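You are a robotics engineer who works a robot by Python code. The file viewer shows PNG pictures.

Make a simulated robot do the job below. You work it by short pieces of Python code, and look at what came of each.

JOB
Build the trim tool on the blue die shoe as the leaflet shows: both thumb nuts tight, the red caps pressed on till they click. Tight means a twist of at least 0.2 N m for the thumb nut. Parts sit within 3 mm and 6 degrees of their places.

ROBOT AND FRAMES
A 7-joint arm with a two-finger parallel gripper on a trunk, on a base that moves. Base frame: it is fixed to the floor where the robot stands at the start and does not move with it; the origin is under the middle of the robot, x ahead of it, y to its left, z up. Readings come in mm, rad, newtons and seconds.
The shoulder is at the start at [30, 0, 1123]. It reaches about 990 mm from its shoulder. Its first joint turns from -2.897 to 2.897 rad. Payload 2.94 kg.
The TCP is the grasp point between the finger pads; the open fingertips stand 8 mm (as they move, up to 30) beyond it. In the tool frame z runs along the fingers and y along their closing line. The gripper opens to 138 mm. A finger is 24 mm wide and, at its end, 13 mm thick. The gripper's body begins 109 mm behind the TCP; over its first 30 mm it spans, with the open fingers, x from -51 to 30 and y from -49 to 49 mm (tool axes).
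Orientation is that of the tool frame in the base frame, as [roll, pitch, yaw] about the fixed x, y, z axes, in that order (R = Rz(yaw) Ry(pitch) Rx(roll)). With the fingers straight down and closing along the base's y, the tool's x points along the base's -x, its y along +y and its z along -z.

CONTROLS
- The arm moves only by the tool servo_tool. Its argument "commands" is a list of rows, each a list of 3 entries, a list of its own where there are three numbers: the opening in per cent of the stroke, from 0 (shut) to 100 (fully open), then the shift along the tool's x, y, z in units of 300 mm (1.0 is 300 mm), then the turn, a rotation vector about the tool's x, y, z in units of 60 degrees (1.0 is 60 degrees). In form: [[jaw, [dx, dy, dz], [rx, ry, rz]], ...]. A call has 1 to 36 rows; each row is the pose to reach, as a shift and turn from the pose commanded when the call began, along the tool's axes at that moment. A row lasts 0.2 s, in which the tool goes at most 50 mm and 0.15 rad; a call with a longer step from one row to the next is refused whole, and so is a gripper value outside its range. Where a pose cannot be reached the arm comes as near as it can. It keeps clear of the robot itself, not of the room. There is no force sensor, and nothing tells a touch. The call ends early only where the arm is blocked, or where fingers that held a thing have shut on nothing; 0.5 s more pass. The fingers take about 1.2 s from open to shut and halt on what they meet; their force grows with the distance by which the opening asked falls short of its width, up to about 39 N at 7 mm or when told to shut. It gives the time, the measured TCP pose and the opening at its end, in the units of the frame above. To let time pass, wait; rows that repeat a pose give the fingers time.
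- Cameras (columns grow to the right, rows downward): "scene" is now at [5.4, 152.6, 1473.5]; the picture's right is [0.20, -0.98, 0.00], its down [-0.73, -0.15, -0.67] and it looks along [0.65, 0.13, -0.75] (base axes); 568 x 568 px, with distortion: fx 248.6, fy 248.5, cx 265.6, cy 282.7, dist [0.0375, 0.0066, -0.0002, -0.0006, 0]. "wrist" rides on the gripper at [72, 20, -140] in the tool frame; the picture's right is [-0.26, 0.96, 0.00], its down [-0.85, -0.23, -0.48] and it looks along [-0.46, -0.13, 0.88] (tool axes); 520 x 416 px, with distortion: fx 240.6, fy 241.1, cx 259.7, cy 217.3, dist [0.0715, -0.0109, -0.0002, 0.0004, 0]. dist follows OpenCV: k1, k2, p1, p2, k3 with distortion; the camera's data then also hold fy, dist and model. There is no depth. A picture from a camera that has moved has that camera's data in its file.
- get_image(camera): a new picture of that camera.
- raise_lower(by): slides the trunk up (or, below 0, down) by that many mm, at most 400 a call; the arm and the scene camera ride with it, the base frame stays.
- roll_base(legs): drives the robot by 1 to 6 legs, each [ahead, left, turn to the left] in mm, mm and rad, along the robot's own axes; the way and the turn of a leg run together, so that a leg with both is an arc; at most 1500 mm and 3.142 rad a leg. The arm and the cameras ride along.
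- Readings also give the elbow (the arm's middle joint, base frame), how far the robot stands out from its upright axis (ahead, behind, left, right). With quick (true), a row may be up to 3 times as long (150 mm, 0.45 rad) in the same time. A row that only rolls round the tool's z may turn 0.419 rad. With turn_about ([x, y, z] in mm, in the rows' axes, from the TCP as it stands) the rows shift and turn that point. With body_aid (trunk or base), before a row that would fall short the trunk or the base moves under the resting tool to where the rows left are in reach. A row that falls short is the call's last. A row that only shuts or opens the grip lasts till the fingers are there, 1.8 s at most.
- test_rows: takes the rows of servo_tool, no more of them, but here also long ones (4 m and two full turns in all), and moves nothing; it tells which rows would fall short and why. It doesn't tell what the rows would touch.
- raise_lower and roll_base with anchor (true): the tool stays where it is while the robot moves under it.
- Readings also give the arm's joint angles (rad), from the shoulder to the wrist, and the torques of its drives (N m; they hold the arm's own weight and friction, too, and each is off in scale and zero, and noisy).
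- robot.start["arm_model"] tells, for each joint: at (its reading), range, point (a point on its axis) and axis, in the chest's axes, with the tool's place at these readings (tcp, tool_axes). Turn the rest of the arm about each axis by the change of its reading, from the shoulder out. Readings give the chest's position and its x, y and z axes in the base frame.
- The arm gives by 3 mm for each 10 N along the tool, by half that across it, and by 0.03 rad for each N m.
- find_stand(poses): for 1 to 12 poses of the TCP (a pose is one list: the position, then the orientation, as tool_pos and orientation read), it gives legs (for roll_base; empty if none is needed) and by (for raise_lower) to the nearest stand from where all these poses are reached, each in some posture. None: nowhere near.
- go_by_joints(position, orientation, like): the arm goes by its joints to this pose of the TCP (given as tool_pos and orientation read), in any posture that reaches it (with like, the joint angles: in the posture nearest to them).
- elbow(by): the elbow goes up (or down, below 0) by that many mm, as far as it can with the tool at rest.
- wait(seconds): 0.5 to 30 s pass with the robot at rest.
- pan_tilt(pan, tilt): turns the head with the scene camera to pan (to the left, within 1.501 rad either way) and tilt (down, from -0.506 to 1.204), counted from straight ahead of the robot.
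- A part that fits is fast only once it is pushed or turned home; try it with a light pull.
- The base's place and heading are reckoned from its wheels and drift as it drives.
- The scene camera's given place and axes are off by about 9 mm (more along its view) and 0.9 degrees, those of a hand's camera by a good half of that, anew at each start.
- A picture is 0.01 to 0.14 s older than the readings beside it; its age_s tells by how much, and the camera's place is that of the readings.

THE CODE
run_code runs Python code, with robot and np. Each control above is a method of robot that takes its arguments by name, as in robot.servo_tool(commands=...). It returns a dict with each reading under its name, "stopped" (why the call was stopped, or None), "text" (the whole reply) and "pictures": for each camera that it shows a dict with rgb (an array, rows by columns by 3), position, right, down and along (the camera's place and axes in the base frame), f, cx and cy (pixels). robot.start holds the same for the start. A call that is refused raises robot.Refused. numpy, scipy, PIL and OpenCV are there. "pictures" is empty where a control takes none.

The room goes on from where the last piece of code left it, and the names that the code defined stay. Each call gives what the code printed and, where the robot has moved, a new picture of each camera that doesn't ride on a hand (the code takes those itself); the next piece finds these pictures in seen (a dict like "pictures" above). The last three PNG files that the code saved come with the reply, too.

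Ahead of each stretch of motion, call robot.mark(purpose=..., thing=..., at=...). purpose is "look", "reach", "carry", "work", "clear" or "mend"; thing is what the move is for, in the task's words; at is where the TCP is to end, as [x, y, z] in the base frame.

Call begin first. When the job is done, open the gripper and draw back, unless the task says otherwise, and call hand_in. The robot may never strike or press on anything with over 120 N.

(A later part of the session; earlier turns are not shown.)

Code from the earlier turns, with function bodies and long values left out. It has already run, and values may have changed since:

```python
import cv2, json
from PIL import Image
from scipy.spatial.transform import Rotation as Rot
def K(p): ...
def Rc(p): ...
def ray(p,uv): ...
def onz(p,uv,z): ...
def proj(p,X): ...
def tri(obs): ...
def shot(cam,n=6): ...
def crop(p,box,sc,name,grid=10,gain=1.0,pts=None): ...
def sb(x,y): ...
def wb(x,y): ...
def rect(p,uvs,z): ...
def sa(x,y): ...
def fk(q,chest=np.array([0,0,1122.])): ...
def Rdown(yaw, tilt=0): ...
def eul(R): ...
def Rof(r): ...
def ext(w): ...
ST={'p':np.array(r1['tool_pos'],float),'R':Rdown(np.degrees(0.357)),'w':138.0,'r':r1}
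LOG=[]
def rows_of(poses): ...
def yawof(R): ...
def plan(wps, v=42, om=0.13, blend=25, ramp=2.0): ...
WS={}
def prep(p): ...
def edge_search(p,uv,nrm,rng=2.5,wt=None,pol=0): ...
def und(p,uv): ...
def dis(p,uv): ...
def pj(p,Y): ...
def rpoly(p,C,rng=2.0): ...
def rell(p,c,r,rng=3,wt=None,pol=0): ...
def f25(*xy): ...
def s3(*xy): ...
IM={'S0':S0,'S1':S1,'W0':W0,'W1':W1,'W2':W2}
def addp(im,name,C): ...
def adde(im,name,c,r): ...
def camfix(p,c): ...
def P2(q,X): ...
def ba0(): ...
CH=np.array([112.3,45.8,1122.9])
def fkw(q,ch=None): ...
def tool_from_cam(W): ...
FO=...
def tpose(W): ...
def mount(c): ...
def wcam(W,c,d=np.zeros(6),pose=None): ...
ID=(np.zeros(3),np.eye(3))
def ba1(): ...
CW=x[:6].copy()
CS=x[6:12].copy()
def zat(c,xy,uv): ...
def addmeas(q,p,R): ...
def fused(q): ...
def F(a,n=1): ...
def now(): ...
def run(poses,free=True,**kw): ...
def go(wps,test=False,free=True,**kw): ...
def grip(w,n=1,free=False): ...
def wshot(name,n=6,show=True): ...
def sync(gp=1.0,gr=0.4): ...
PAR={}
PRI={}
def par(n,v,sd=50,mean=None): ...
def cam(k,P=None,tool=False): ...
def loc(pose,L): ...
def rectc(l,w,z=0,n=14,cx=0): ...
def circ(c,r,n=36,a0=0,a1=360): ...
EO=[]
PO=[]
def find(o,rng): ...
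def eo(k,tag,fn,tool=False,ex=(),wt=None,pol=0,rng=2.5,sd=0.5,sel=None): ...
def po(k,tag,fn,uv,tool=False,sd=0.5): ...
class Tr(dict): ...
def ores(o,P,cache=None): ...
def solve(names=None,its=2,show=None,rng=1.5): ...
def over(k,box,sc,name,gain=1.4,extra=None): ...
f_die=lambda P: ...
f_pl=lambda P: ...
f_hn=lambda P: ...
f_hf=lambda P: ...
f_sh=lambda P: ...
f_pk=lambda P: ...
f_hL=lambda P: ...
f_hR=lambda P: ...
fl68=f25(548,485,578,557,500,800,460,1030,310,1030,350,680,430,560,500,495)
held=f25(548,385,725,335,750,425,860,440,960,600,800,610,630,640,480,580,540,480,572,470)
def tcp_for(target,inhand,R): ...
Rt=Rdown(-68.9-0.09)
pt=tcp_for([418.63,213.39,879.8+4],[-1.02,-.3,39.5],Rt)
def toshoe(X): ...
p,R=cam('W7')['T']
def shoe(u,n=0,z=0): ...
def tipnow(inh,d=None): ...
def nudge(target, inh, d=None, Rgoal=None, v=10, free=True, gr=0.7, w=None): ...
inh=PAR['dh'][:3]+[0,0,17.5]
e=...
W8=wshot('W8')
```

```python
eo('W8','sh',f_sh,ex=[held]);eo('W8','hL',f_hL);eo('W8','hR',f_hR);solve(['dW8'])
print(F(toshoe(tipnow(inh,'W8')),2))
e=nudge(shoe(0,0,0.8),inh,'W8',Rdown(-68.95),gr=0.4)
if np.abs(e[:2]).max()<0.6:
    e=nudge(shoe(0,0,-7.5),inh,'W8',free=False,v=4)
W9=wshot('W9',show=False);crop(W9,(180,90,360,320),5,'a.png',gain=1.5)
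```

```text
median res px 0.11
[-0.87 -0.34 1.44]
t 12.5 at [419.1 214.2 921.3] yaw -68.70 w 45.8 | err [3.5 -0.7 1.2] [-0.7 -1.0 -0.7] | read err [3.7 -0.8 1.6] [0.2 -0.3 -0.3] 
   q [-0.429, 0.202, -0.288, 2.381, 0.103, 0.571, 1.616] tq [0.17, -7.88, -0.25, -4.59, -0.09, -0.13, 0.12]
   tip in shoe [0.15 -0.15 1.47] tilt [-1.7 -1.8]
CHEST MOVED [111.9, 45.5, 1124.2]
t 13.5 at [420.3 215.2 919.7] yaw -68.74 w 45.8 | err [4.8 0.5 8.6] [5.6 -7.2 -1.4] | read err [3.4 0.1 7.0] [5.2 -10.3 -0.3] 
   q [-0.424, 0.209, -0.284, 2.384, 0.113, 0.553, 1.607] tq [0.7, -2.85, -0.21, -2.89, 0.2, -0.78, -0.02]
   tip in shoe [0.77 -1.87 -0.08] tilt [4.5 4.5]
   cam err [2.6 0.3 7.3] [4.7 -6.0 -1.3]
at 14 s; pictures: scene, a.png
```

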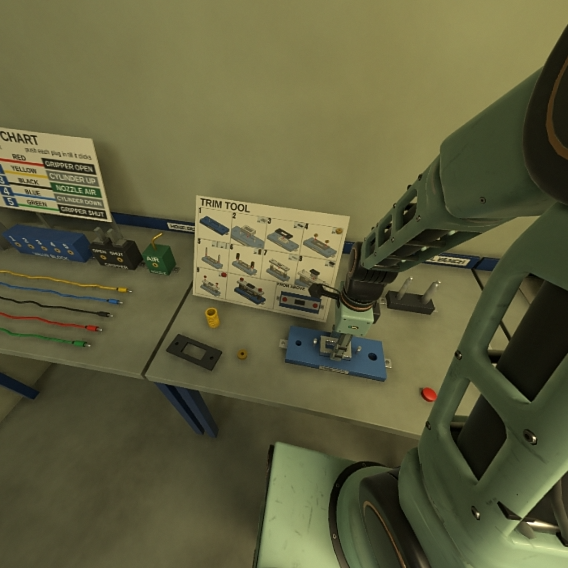

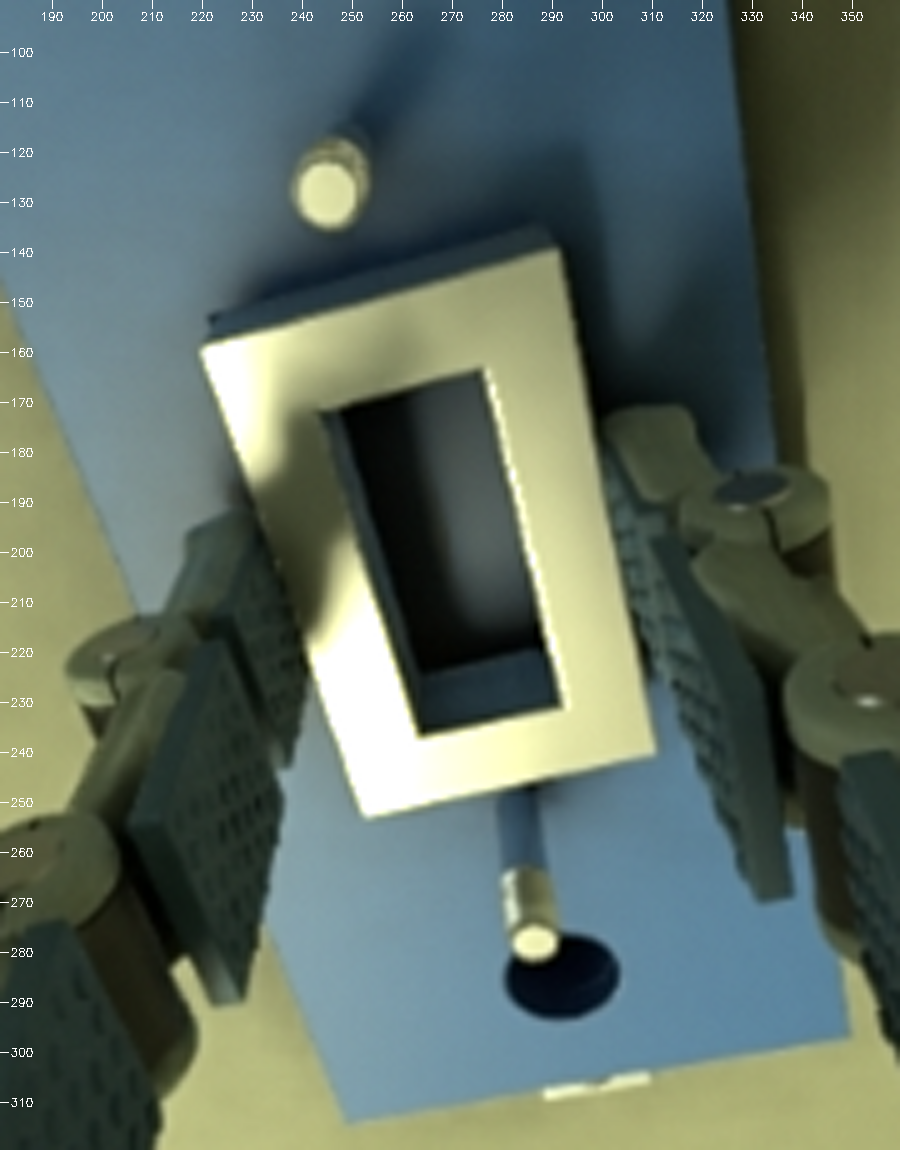

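```python
print([l[3]['chest position'] for l in LOG])
CH[:]=[112.3,45.8,1122.9]; W9['pose']=now()
def locate(k,ex,loose=False,extra=()):
    par('d'+k,np.zeros(6),[1.5,1.5,1.5,3,3,3] if loose else [.3,.3,.3,.9,.9,.9])
    eo(k,'sh',f_sh,ex=ex,rng=3)
    for t,f in extra: eo(k,t,f,ex=ex,rng=3)
    solve(['d'+k],show=['d'+k])
locate('W9',[held],True,[('hL',f_hL),('hR',f_hR)])
p,R=cam('W9')['T'];print(F(toshoe(p+R@inh),2),yawof(R))
for l in LOG[-5:]: print(F(l[0]),F(l[3]['tool_pos']),l[3]['joint angles'])
```

```text
[[112.3, 46.0, 1122.9], [112.4, 45.8, 1122.9], [112.4, 45.8, 1122.9], [112.4, 45.8, 1122.9], [112.6, 45.9, 1122.9], [112.6, 45.9, 1122.9], [112.5, 45.9, 1122.9], [112.5, 45.9, 1122.9], [111.9, 45.5, 1124.2]]
median res px 0.10
  dW9 [-1.64 -0.57 -0.15 -1.15 1.05 0.70] +- [0.12 0.11 0.13 1.61 2.27 0.67]
[0.47 -0.83 -1.10] -68.69901053955077
[428.0 188.0 985.0] [425.5 189.4 984.4] [-0.415, 0.028, -0.342, 2.339, 0.01, 0.777, 1.621]
[418.5 214.4 923.3] [420.9 213.9 923.8] [-0.429, 0.194, -0.291, 2.381, 0.101, 0.571, 1.623]
[416.3 214.2 920.7] [419.8 212.5 921.6] [-0.428, 0.202, -0.291, 2.381, 0.105, 0.571, 1.621]
[415.6 214.9 920.1] [419.3 214.1 921.7] [-0.429, 0.202, -0.288, 2.381, 0.103, 0.571, 1.616]
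[415.5 214.7 911.1] [418.9 214.8 918.1] [-0.424, 0.209, -0.284, 2.384, 0.113, 0.553, 1.607]
at 14 s; pictures: none, as the robot has not moved
```

```python
def run(poses,free=True,**kw):
    r=robot.servo_tool(commands=rows_of(poses),**kw)
    ST['p'],ST['R'],ST['w']=np.array(poses[-1][0],float),poses[-1][1],poses[-1][2]; ST['r']=r; ST['free']=free
    dch=np.array(r['chest position'])-CH
    if np.linalg.norm(dch)>5: print('CHEST MOVED',r['chest position']); CH[:]=r['chest position']
    if free: addmeas(r['joint angles'],np.array(r['tool_pos']),Rof(r))
    LOG.append((ST['p'].copy(),ST['R'].copy(),ST['w'],r)); p,R=now()
    rv=lambda R:Rot.from_matrix(R@ST['R'].T).as_rotvec()*1000
    print('t',r['time_s'],'at',F(p),'yaw %.2f'%yawof(R),'w',r['gripper_width'],'| err',F(p-ST['p']),F(rv(R)),'| read err',F(np.array(r['tool_pos'])-ST['p']),F(rv(Rof(r))),'\n   q',r['joint angles'],'tq',r['joint torques'],'dchest',F(dch))
    if r['stopped']: print('STOPPED',r['stopped']); print(r['text'])
    return r
def sv(u,n,z): return shoe(u,n,z)-shoe(0,0,0)
robot.mark(purpose='carry',thing='die insert',at=[418.5,214,912])
go([(ST['p']+sv(-.1,.3,6),ST['R'],36),(ST['p']+sv(-.3,.9,5),ST['R'],36)],v=6,blend=0,ramp=1,free=False)
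W10=wshot('W10',show=False);locate('W10',[held],True,[('hL',f_hL),('hR',f_hR)])
p,R=cam('W10')['T'];print(F(toshoe(p+R@inh),2),yawof(R))
```

```text
t 14.2 at [418.7 214.4 918.5] yaw -68.62 w 45.8 | err [3.9 0.3 2.4] [2.3 -5.3 0.6] | read err [4.1 0.7 2.1] [3.7 -6.6 -4.3] 
   q [-0.428, 0.206, -0.286, 2.388, 0.108, 0.555, 1.611] tq [0.16, -5.96, -0.5, -3.36, -0.24, 0.16, 0.27] dchest [1.4 1.2 0.9]
   cam err [3.3 0.8 2.3] [3.2 -5.1 -1.2]
median res px 0.09
  dW10 [0.35 0.57 -0.28 -0.19 0.50 -0.78] +- [0.12 0.11 0.13 1.60 2.27 0.67]
[0.48 -0.82 -1.14] -68.66648484902069
at 14 s; pictures: scene
```

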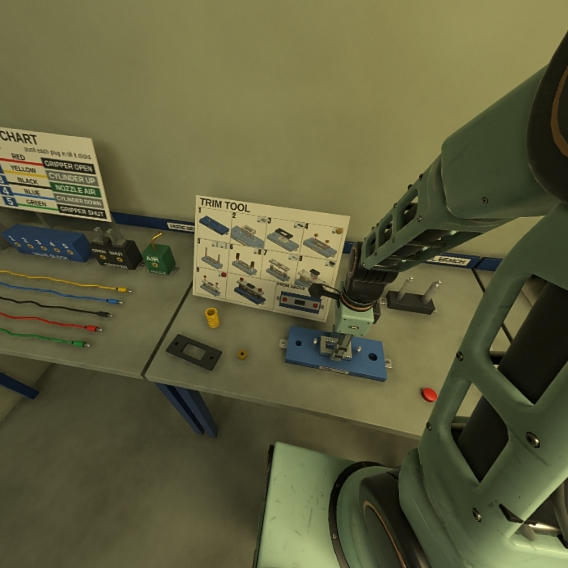

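```python
go([(ST['p']+sv(-.6,1.4,0.3),ST['R'],36)],v=6,blend=0,ramp=1,free=False)
W11=wshot('W11',show=False);locate('W11',[held],True,[('hL',f_hL),('hR',f_hR)])
p,R=cam('W11')['T'];print(F(toshoe(p+R@inh),2),yawof(R))
```

```text
t 14.8 at [418.5 213.1 919.0] yaw -69.00 w 45.8 | err [4.8 0.1 2.6] [7.0 -6.2 -5.9] | read err [4.2 0.3 1.8] [6.9 -6.5 -4.3] 
   q [-0.422, 0.201, -0.286, 2.393, 0.113, 0.552, 1.607] tq [0.54, -7.17, -0.58, -2.75, -0.28, 1.02, -0.1] dchest [1.7 1.4 1.1]
   cam err [5.5 1.5 1.2] [8.0 -7.7 -4.0]
median res px 0.11
  dW11 [-0.62 1.12 -0.95 -0.24 1.27 2.76] +- [0.12 0.11 0.13 1.60 2.27 0.66]
[0.35 0.53 -1.34] -68.83889299433487
at 15 s; pictures: scene
```

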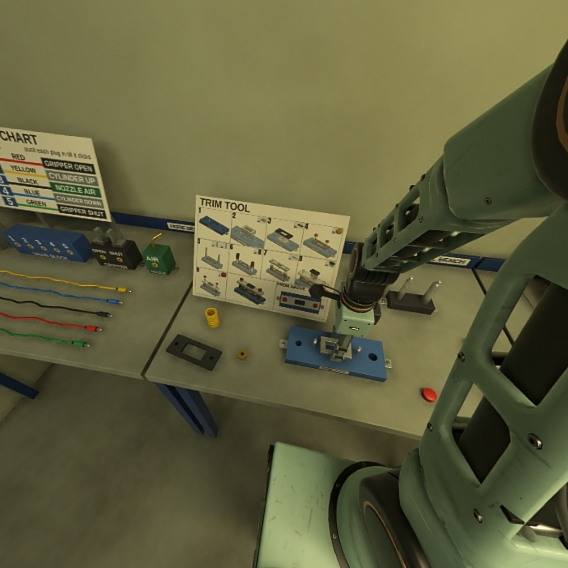

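```python
c=cam('W11')
ims=[]
for k in('W8','W10','W11'):
    ims.append(crop(WS[k],(205,122,305,167),12,'a.png',gain=2.5))
Image.fromarray(np.vstack(ims)).save('a.png')
par('dh2',PAR['dh']);eo('W11','dh',lambda P:loc(P['dh2'],rectc(*P['dies'][:2])),tool=True);solve(['dh2'])
print(PAR['dh'])
```

```text
median res px 0.10
  dh2 [-0.86 -0.16 21.58 -0.05] +- [0.12 0.08 0.26 0.19]
[-0.9 -0.2 21.7 -0. ]
at 15 s; pictures: a.png
```

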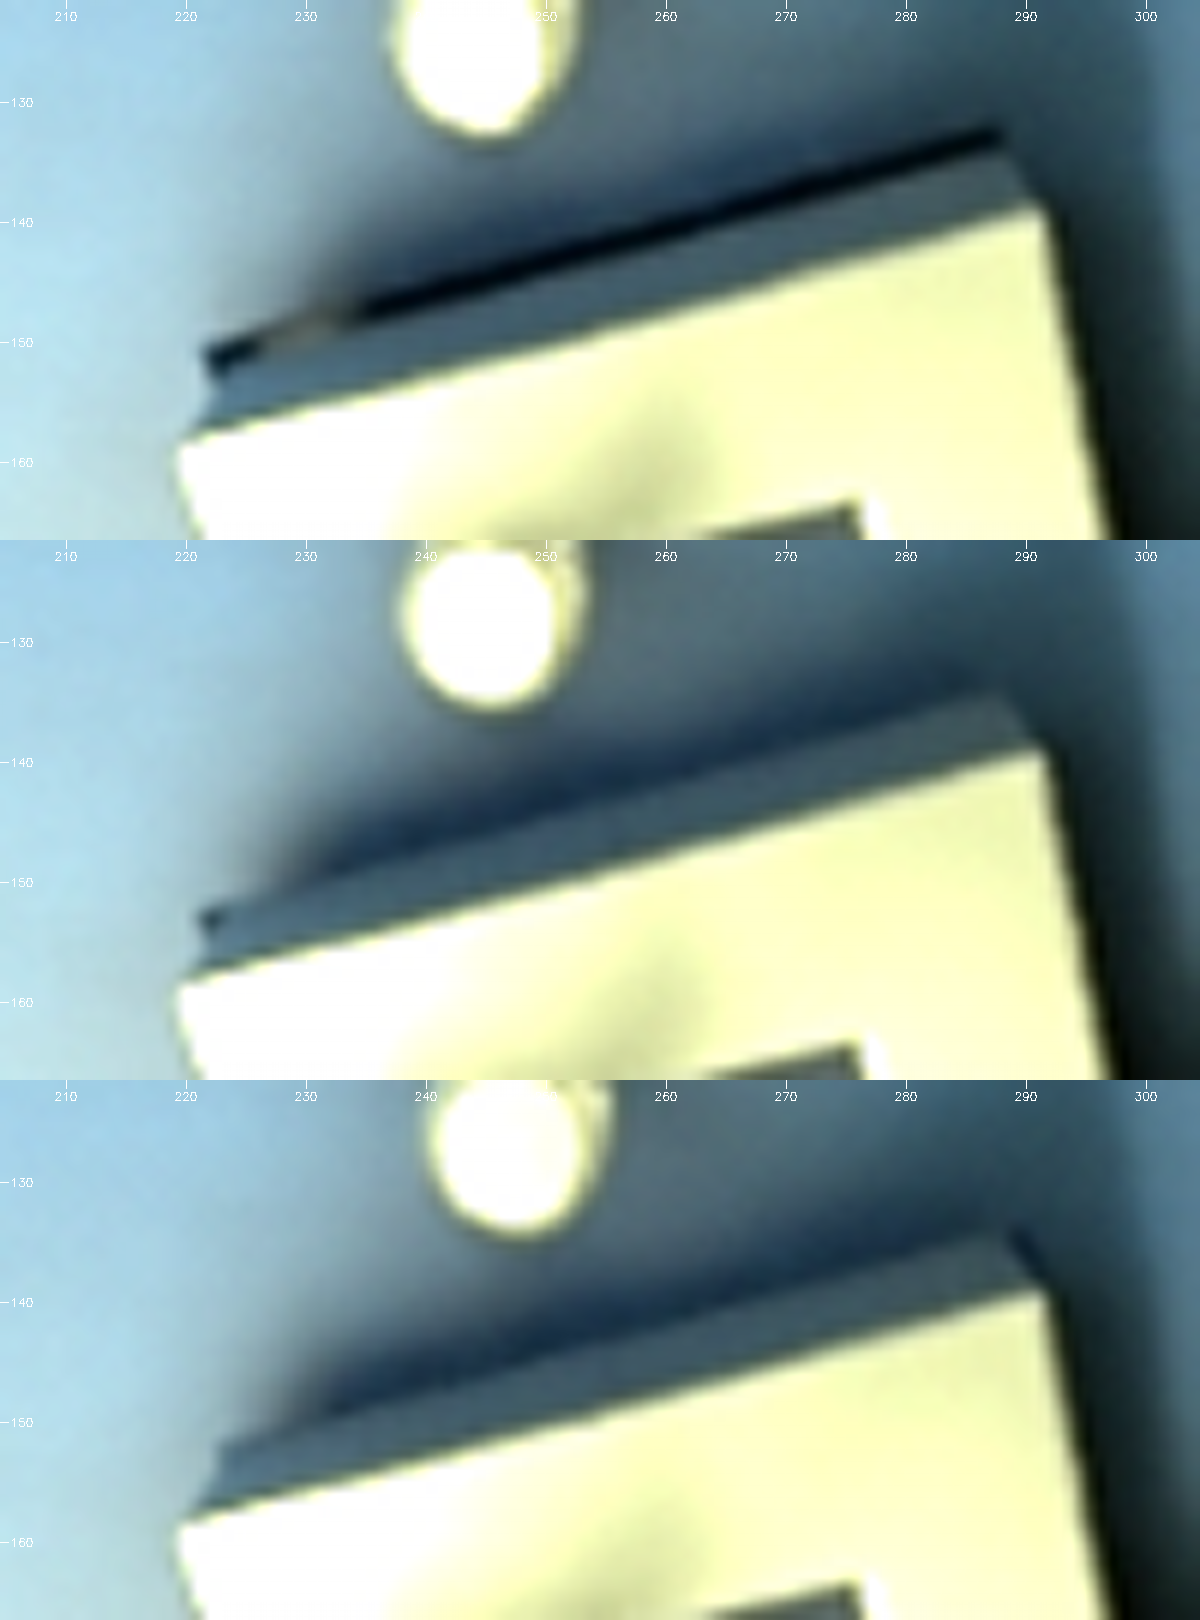

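```python
go([(ST['p']+sv(-.9,-.2,-0.5),ST['R'],36),(ST['p']+sv(-1.0,-.3,-3.5),ST['R'],36)],v=3,blend=0,ramp=1,free=False)
W12=wshot('W12',show=False);locate('W12',[held],True,[('hL',f_hL),('hR',f_hR)])
p,R=cam('W12')['T'];e=toshoe(p+R@inh);print(F(e,2),yawof(R))
```

```text
t 15.7 at [418.8 213.0 917.6] yaw -69.01 w 45.8 | err [4.5 0.8 4.7] [16.6 -3.2 -6.1] | read err [4.5 1.2 4.5] [16.6 -3.8 -6.3] 
   q [-0.408, 0.204, -0.281, 2.395, 0.133, 0.546, 1.581] tq [-0.27, -4.19, 0.05, -1.83, -0.52, 0.82, -0.07] dchest [1.4 1.0 1.3]
   cam err [3.5 1.2 4.7] [17.0 -1.9 -4.4]
median res px 0.10
  dW12 [-0.76 0.47 -0.48 -0.61 1.44 0.94] +- [0.11 0.11 0.13 1.64 2.27 0.65]
[-0.04 0.62 -2.26] -68.95789838964026
at 16 s; pictures: scene
```

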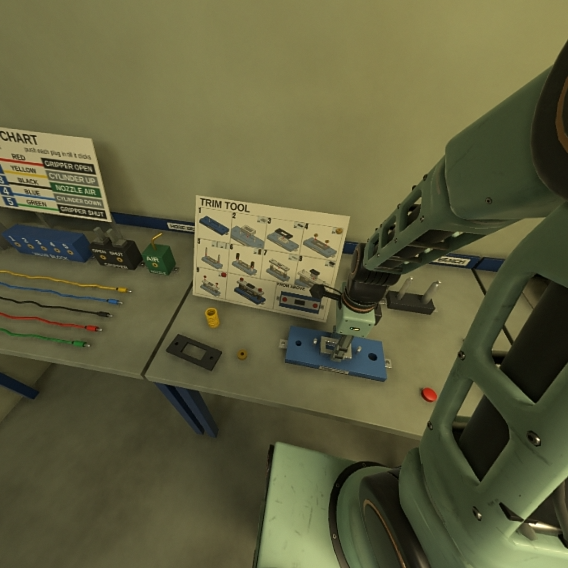

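```python
c=cam('W12');ct=cam('W12',tool=True)
X=f_pk(PAR)[:56]
eo('W12','dh',lambda P:loc(P['dh2'],rectc(*P['dies'][:2])),tool=True);EO[:]=[o for o in EO if (o['k'],o['tag'])!=('W11','dh')];solve(['dh2'])
a=crop(W12,(205,122,305,167),12,'a.png',gain=2.5,pts=P2(c,X))
b=crop(W8,(205,122,305,167),12,'a.png',gain=2.5,pts=np.r_[P2(cam('W8'),X),P2(ct,loc(PAR['dh'],rectc(76,46,16))[:56])])
Image.fromarray(np.vstack([a,b])).save('a.png')
crop(W12,(180,90,360,320),5,'b.png',gain=1.5)
```

```text
median res px 0.10
  dh2 [-1.19 -0.25 22.24 -0.14] +- [0.12 0.08 0.26 0.19]
at 16 s; pictures: a.png, b.png
```

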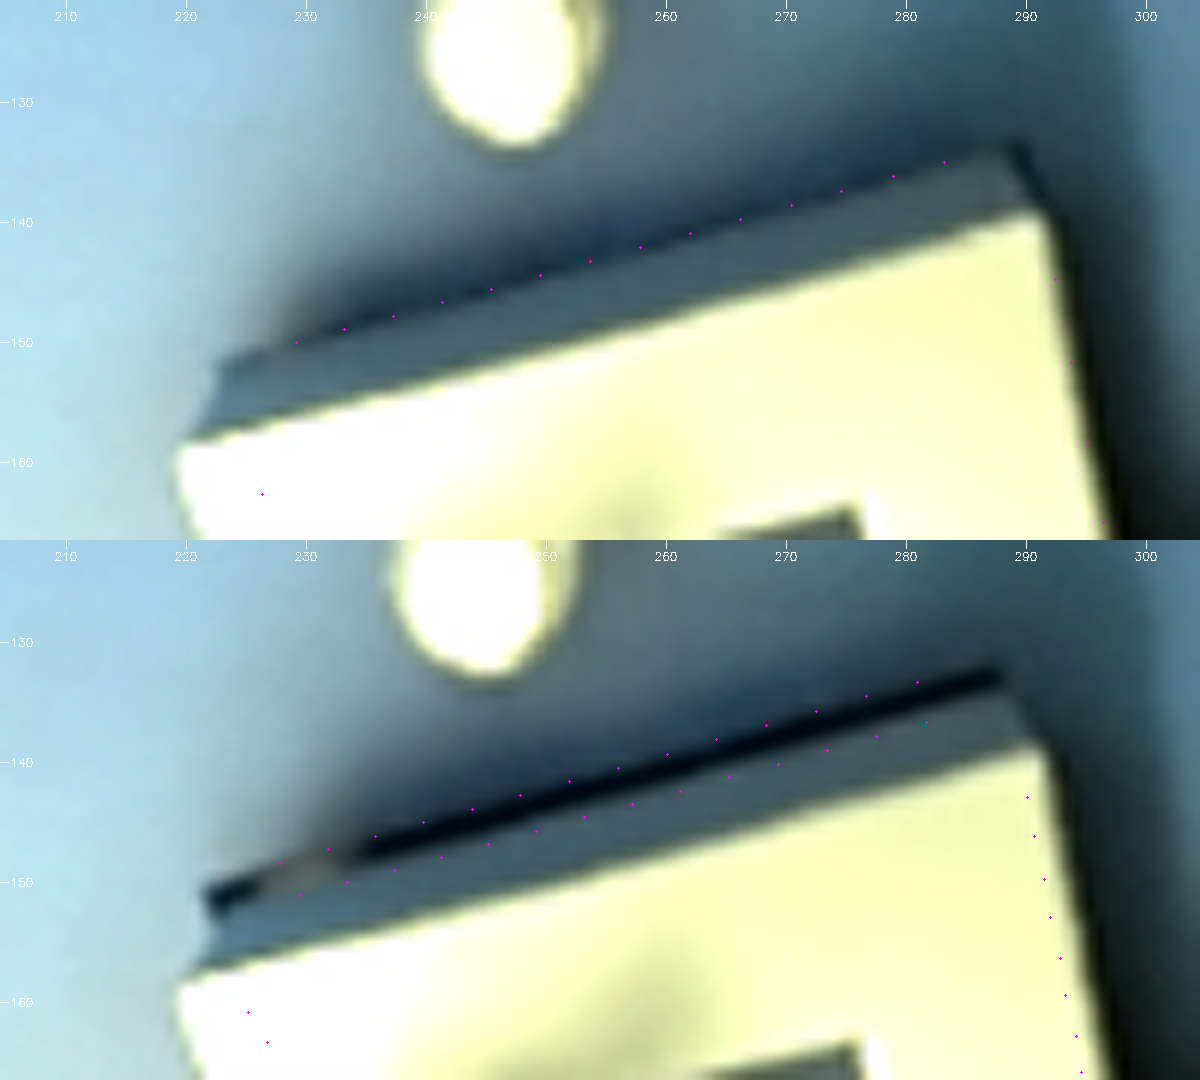

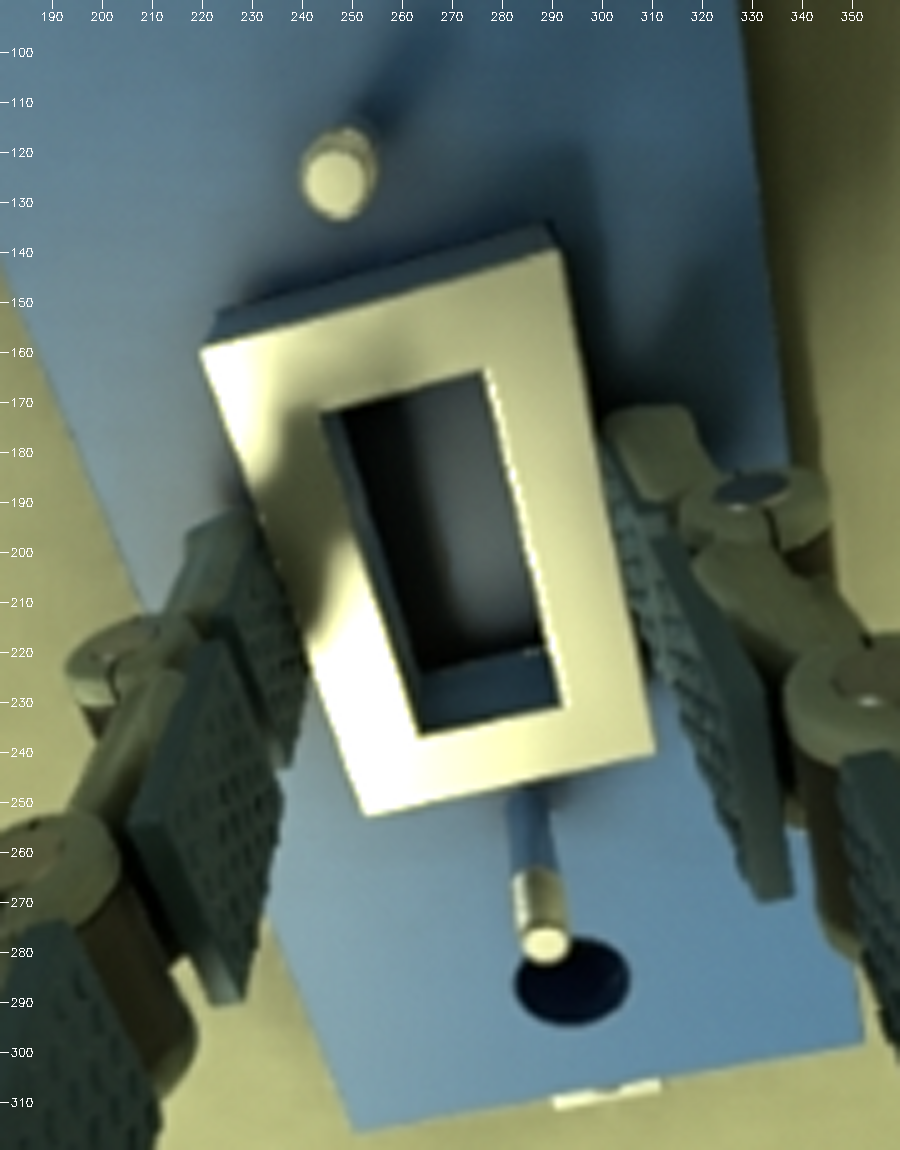

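```python
p0=ST['p'].copy();R0=ST['R']
run([(p0+sv(-.7,-.4,1.8),R0,36),(p0+sv(-1.6,-.6,1.8),R0,36),(p0+sv(-1.6,-.6,0),R0,36),(p0+sv(-1.2,-.6,-2),R0,36)],free=False)
W13=wshot('W13',show=False);locate('W13',[held],True,[('hL',f_hL),('hR',f_hR)])
p,R=cam('W13')['T'];e=toshoe(p+R@inh);print(F(e,2),yawof(R))
crop(W13,(180,90,360,320),5,'b.png',gain=1.5);
```

```text
t 16.8 at [418.8 212.8 913.8] yaw -68.96 w 45.8 | err [3.5 1.5 2.9] [2.4 -5.0 -5.3] | read err [3.3 2.0 2.2] [1.5 -6.4 -7.3] 
   q [-0.421, 0.218, -0.284, 2.393, 0.117, 0.539, 1.604] tq [1.6, -5.53, -1.17, -2.46, -0.82, 0.34, -0.13] dchest [1.3 1.5 1.3]
   cam err [2.9 2.5 2.9] [2.8 -3.7 -5.0]
median res px 0.10
  dW13 [-0.42 0.10 -0.47 -1.24 1.50 0.47] +- [0.10 0.10 0.12 1.60 2.22 0.61]
[-1.23 0.63 -6.07] -68.93525560079249
at 17 s; pictures: scene, b.png
```

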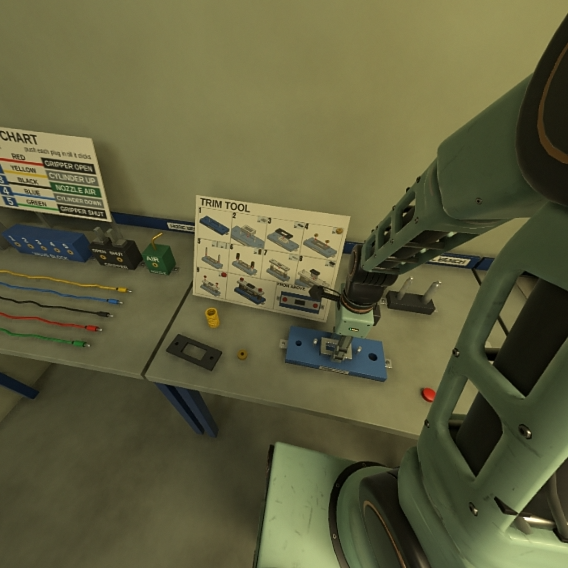

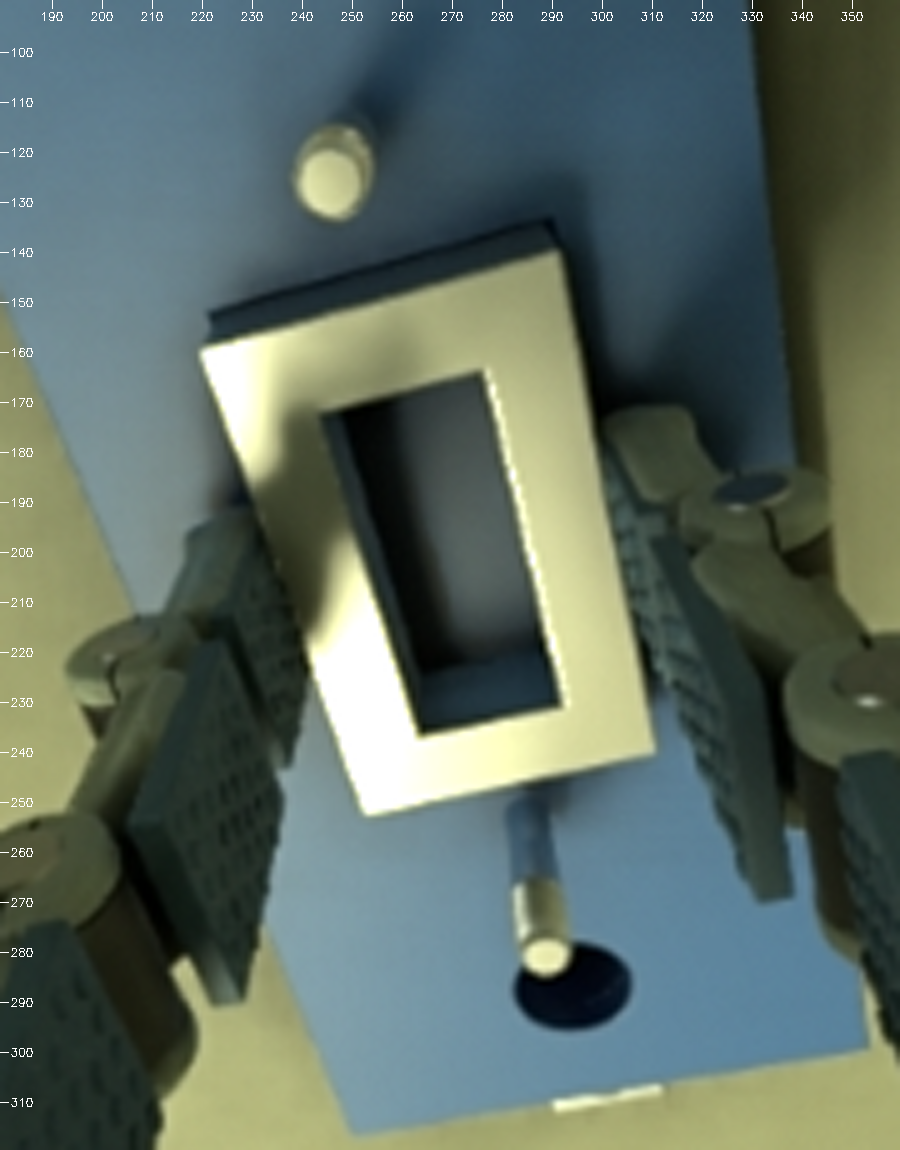

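```python
p0=ST['p'].copy()
run([(p0+sv(.9,-.3,-1.5),R0,36),(p0+sv(1.1,-.3,-3.5),R0,36)],free=False)
W14=wshot('W14',show=False);locate('W14',[held],True,[('hL',f_hL),('hR',f_hR)])
p,R=cam('W14')['T'];e=toshoe(p+R@inh);print(F(e,2),yawof(R))
crop(W14,(180,90,360,320),5,'b.png',gain=1.5)
par('bk',[224,528,866,99.5]);par('bks',[141,56,63,33,52,4.5])
f_bk=lambda P:loc(P['bk'],rectc(*P['bks'][:2]))
cs1=cam('S1');Pb=rect(cs1,s3(235,461,366,515,335,570,198,510),866);print(onz(cs1,s3(229,490)[0],866),onz(cs1,s3(335,534)[0],866))
print('nutL',onz(cs1,s3(426,520)[0],874),'spring2',onz(cs1,s3(333,394)[0],915))
```

```text
t 17.5 at [419.6 213.0 912.8] yaw -69.02 w 45.8 | err [4.4 0.6 5.4] [-7.4 -10.2 -6.3] | read err [3.3 -0.4 5.5] [-6.9 -9.7 -5.2] 
   q [-0.435, 0.223, -0.29, 2.391, 0.101, 0.536, 1.627] tq [1.34, -4.37, -0.65, -2.41, -0.18, 0.36, -0.27] dchest [0.2 0.3 0.2]
   cam err [3.0 -0.2 5.8] [-7.5 -9.4 -6.2]
median res px 0.11
  dW14 [-1.42 0.32 -0.13 -0.73 1.46 1.57] +- [0.10 0.10 0.12 1.56 2.22 0.62]
[-1.21 0.63 -6.71] -68.92915006846756
 c [226.1 525.5 866. ] len [137.7  52.8 138.4  52.7] ang [ -80.9 -169.6   99.1    9.6]
[217.1 580.8 866. ] [235.2 473.4 866. ]
nutL [284.1 412.1 874. ] spring2 [323.9 542.3 915. ]
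at 17 s; pictures: scene, b.png
```

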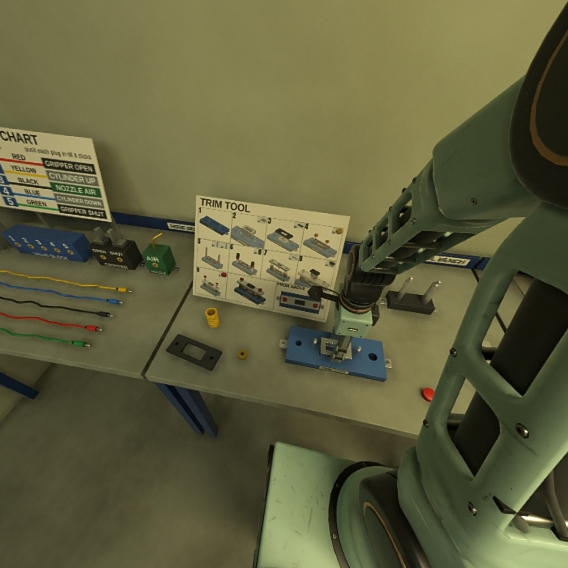

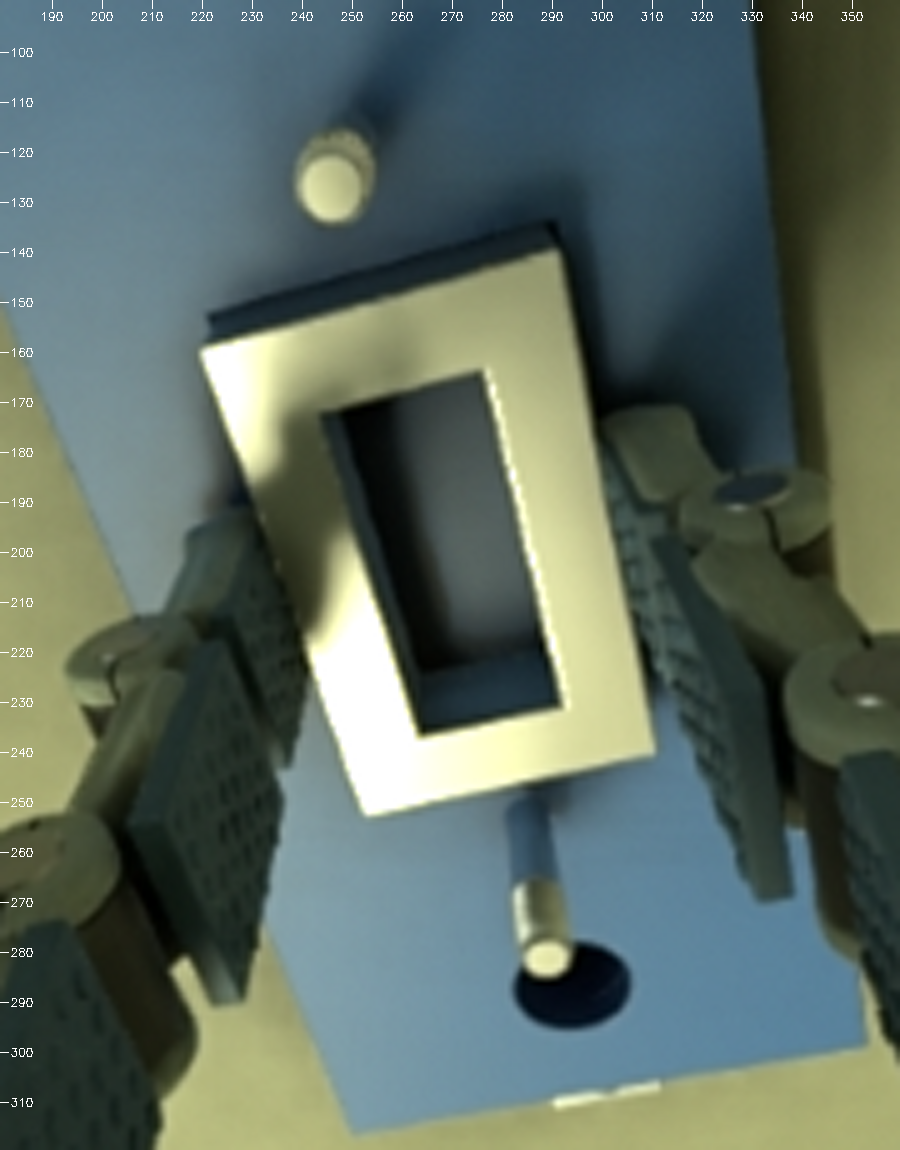

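```python
ST['p']=ST['p']+[2.8,-.3,.7];ST['R']=Rot.from_rotvec([0,-.003,-.003]).as_matrix()@ST['R']
robot.mark(purpose='clear',thing='die insert',at=[415,222,975])
p0=ST['p'].copy();R0=ST['R']
ps=[(p0+[0,0,3.5],R0,64),(p0+[0,0,4.5],R0,64),(p0+[0,0,6],R0,64)]
def seq(pre,wps,**kw):
    sv_=dict(ST)
    if pre: ST['p'],ST['R'],ST['w']=pre[-1]
    ps=pre+plan(wps,**kw);ST.update(sv_);return ps
ps=seq(ps,[([418,215,990],Rdown(-70),74),([300,380,1010],Rdown(-76),74),([232,505,1000],Rdown(-80.9),74)])
t=robot.test_rows(commands=rows_of(ps+[([226,526,892],Rdown(-80.9),74)]));print(len(ps),t['text'])
if 'every row is in reach' in t['text']:
    robot.mark(purpose='reach',thing='black clamp plate',at=[226,526,892])
    run(ps);W15=wshot('W15')
```

```text
16 every row is in reach
t 21.1 at [231.7 505.2 1000.3] yaw -81.14 w 74.2 | err [-0.3 0.2 0.3] [1.0 2.4 -4.2] | read err [-0.3 0.3 0.3] [0.7 1.7 -3.6] 
   q [-0.949, 0.344, 0.075, 1.857, -0.028, 0.941, 2.81] tq [1.12, -11.05, 0.43, -5.1, 0.1, -0.2, -0.08] dchest [0.6 0.6 0.5]
   cam err [0.1 0.3 0.4] [2.5 2.0 -3.2]
at 21 s; pictures: scene, w.png
```

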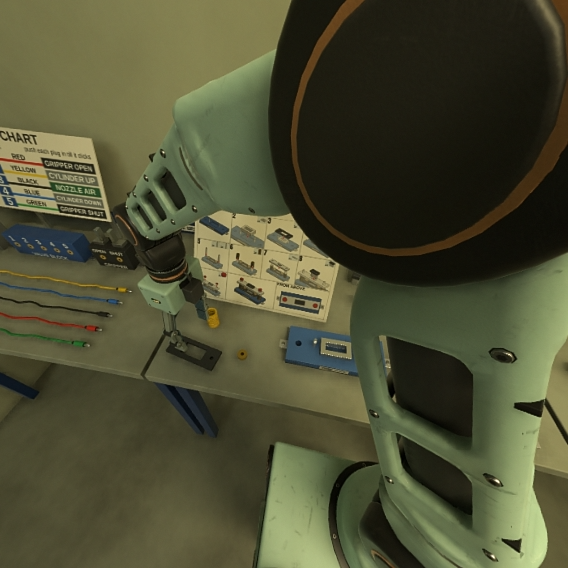

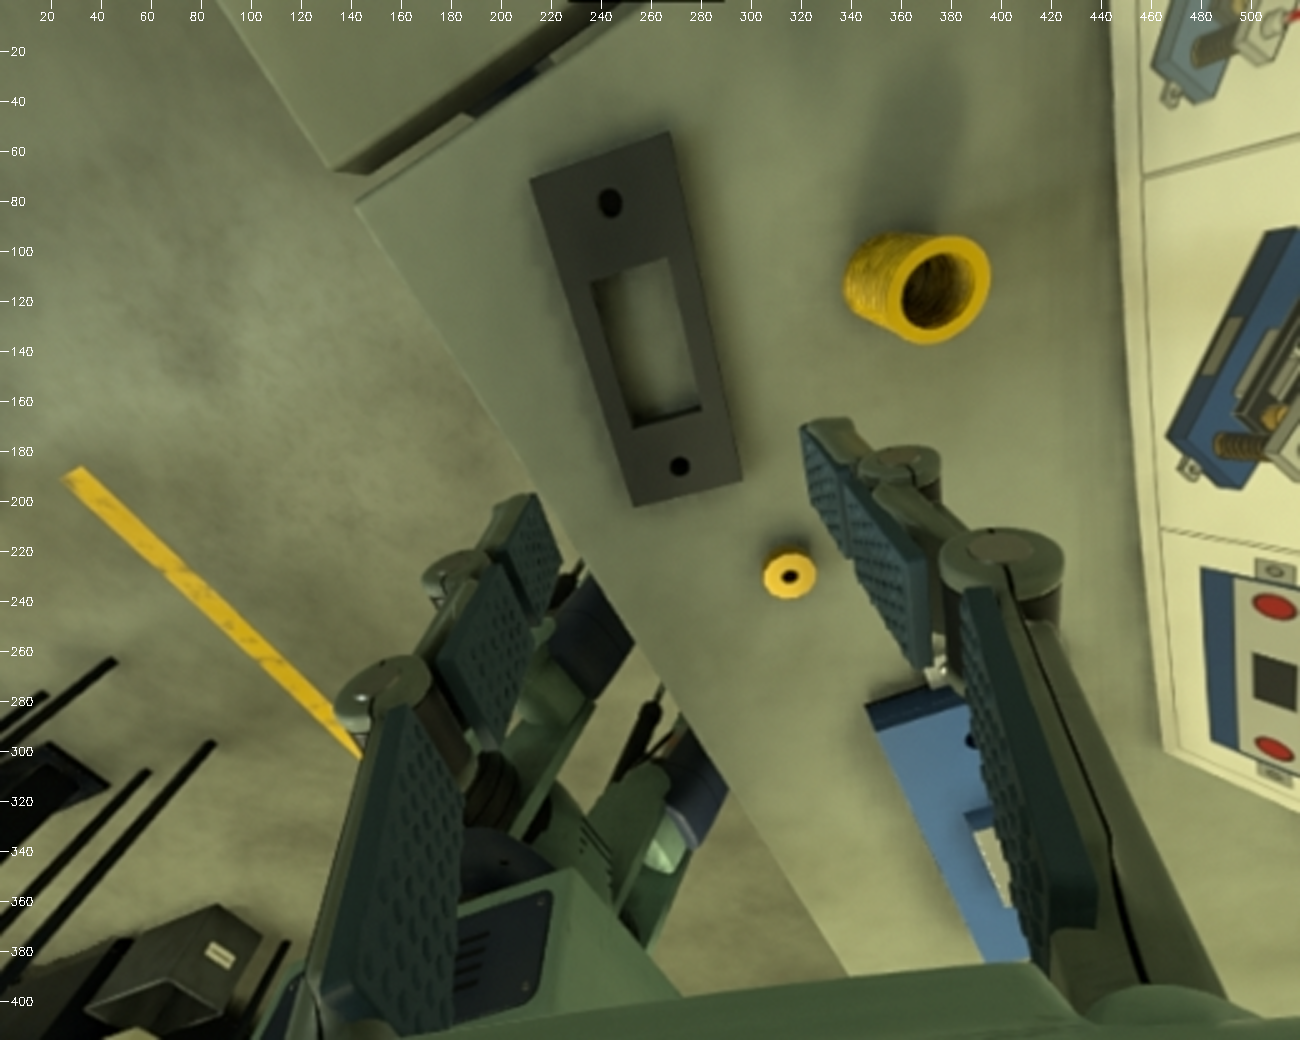

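```python
par('bk',[226.1,526,866.5,99.1]);par('bks',[138,53,62,33,54,4.7]);par('tab',[860.4],.7)
c=cam('W15');rect(c,f25(530,180,668,131,743,479,636,507),866.5);rect(c,f25(590,282,667,257,702,410,634,429),866.5)
f_bw=lambda P:loc(P['bk'],rectc(*P['bks'][2:4]));f_b1=lambda P:loc(P['bk'],circ([P['bks'][4],0,0],P['bks'][5],20));f_b2=lambda P:loc(P['bk'],circ([-P['bks'][4],0,0],P['bks'][5],20))
for k in('W15','S1'):
    eo(k,'bk',f_bk,rng=3);eo(k,'bw',f_bw,sd=1)
eo('W15','b1',f_b1);eo('W15','b2',f_b2)
fr=f25(800,420,860,415,945,450,1065,540,1230,1000,1030,965,910,670,800,480)
eo('W15','sh',f_sh,ex=[fr,f25(1000,600,1300,600,1300,1040,900,1040,950,960,1030,960)])
X,_=tri([(c,f25(790,576)[0]),(cs1,s3(426,520)[0])]);print(X,_);par('n1',X);par('nuts',[12,4])
f_n1=lambda P:circ(P['n1'],P['nuts'][0]);f_n1h=lambda P:circ(P['n1'],P['nuts'][1],20)
eo('W15','n1',f_n1);eo('W15','n1h',f_n1h);po('S1','n1',lambda P:P['n1'],s3(426.5,521))
X,_=tri([(c,f25(938,290)[0]),(cs1,s3(333,394)[0])]);print(X,_);par('sp2',X);par('sps',[17,12])
f_s2=lambda P:circ(P['sp2'],P['sps'][0]);f_s2h=lambda P:circ(P['sp2'],P['sps'][1])
for k in('W15','S1'): eo(k,'s2',f_s2);eo(k,'s2h',f_s2h)
solve(show=['cw','cs','sh','bk','bks','n1','nuts','sp2','sps','dW15'])
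over('W15',(200,40,420,260),5,'a.png',gain=1.8)
```

```text
c [225.4 527.2 866.5] len [ 53.  137.4  52.7 137.7] ang [   9.9  -80.4 -169.8   99.7]
 c [225.3 526.9 866.5] len [32.  62.4 31.6 62.4] ang [  10.   -80.9 -170.1   99.5]
[284.  412.4 873.1] [array([0.3, 0.1]), array([-0.1,  0.1])]
[323.6 543.1 913.4] [array([1.3, 0. ]), array([-0.2,  0.3])]
median res px 0.10
  cw [-2.47 -5.72 9.10 14.70 1.05 -2.91] +- [0.21 0.20 0.32 0.84 0.80 0.83]
  cs [-11.33 -3.80 3.00 6.80 3.96 -5.43] +- [0.98 1.28 0.80 1.88 1.30 0.85]
  sh [418.82 213.25 880.25 111.02] +- [0.18 0.21 0.38 0.05]
  bk [225.23 525.86 863.18 99.31] +- [0.34 0.36 0.69 0.11]
  bks [140.64 55.51 62.95 32.55 55.02 4.64] +- [0.35 0.23 0.42 0.43 0.17 0.08]
  n1 [283.75 411.44 872.91] +- [0.40 0.95 1.49]
  nuts [12.79 3.82] +- [0.14 0.15]
  sp2 [323.51 541.90 911.52] +- [0.42 0.32 0.78]
  sps [16.08 11.39] +- [0.09 0.07]
  dW15 [0.10 -0.18 0.23 -0.55 -0.28 -0.21] +- [0.27 0.28 0.27 0.84 0.87 0.72]
at 21 s; pictures: a.png
```

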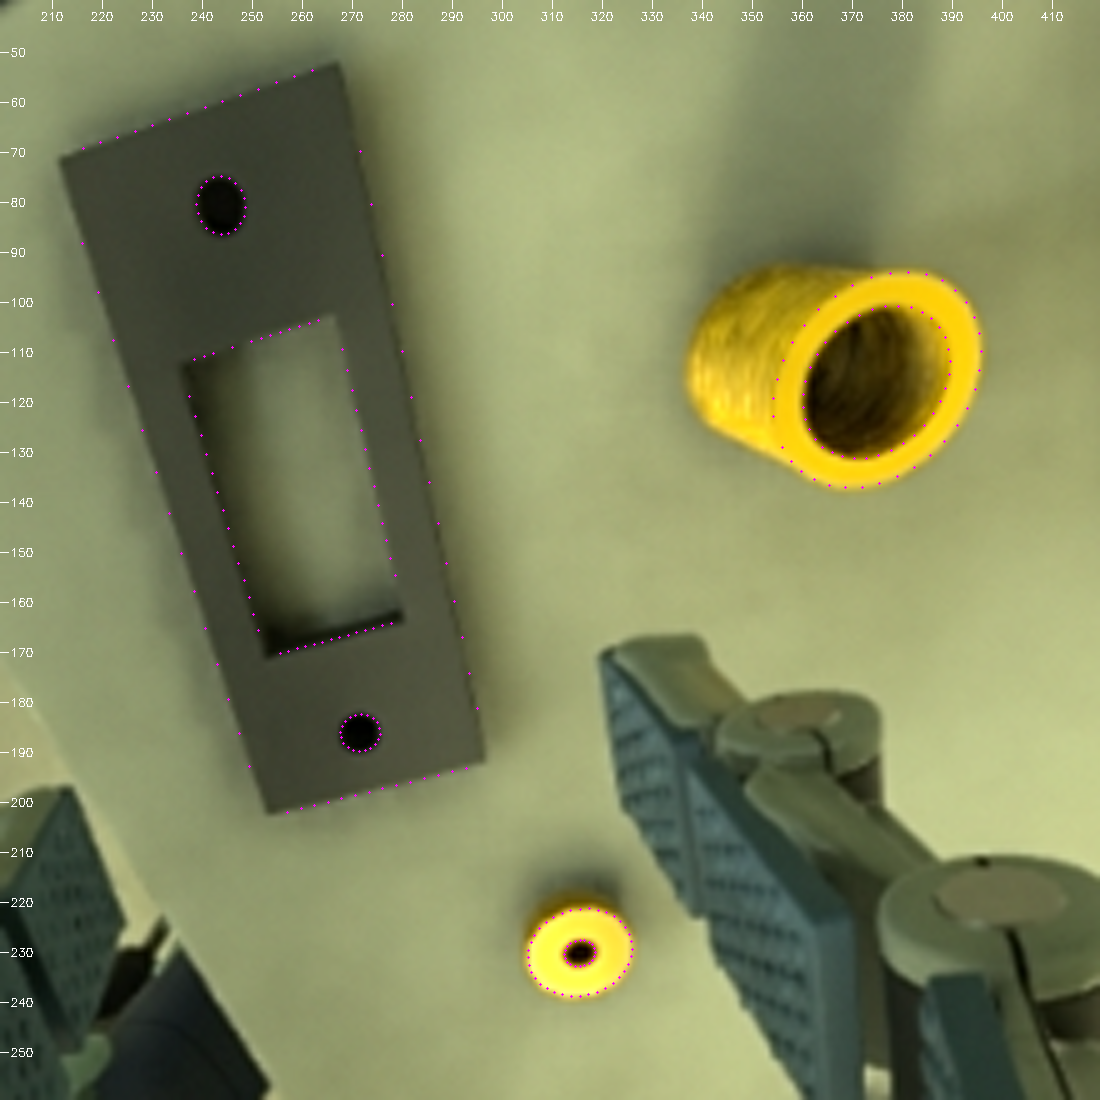

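```python
sync(.3,.3)
go([([225.3,526.6,950],Rdown(-80.6),70),([225.3,526.6,904],Rdown(-80.6),70)],v=30,blend=15)
W16=wshot('W16')
EO[:]=[o for o in EO if not(o['k']=='S1' and o['tag'] in('bk','bw'))]
PAR['bk'][:]=[225.3,526.8,866,99.4];PAR['bks'][:]=[138,54,62.4,32,54.3,4.6]
k='W16';eo(k,'bk',f_bk,rng=3);eo(k,'bw',f_bw,sd=1);eo(k,'b1',f_b1);eo(k,'b2',f_b2);eo(k,'n1',f_n1);eo(k,'n1h',f_n1h);eo(k,'s2',f_s2,rng=4);eo(k,'s2h',f_s2h,rng=4)
solve(show=['cw','sh','bk','bks','n1','nuts','sp2','sps','dW15','dW16'],its=3)
over('W16',(190,60,420,310),5,'a.png',gain=1.8)
```

```text
t 22.6 at [224.8 528.0 904.6] yaw -80.56 w 70.3 | err [-0.5 1.4 0.6] [2.7 2.0 0.6] | read err [-0.9 1.5 0.4] [1.7 1.9 0.1] 
   q [-1.0, 0.548, 0.044, 1.857, -0.03, 0.735, 2.824] tq [1.25, -12.95, 0.18, -4.74, -0.01, -0.19, 0.02] dchest [0.7 0.5 0.4]
   cam err [-1.6 -0.0 1.0] [3.3 3.9 0.2]
median res px 0.10
  cw [-2.47 -5.68 9.09 14.81 1.14 -2.69] +- [0.21 0.20 0.32 0.82 0.77 0.73]
  sh [418.82 213.29 880.28 111.00] +- [0.17 0.21 0.37 0.05]
  bk [225.11 526.76 868.47 99.33] +- [0.26 0.37 0.91 0.08]
  bks [137.90 53.85 62.19 32.46 53.92 4.65] +- [0.56 0.26 0.35 0.29 0.23 0.06]
  n1 [283.57 411.81 873.55] +- [0.30 0.65 0.82]
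  nuts [12.73 3.87] +- [0.08 0.10]
  sp2 [322.66 542.16 913.32] +- [0.39 0.28 0.68]
  sps [15.93 11.36] +- [0.07 0.05]
  dW15 [-0.05 -0.25 0.30 -0.55 -0.12 0.42] +- [0.21 0.22 0.25 0.81 0.85 0.64]
  dW16 [0.16 -0.01 -0.21 -0.18 0.09 -0.53] +- [0.22 0.22 0.25 0.86 0.87 0.74]
at 23 s; pictures: scene, w.png, a.png
```

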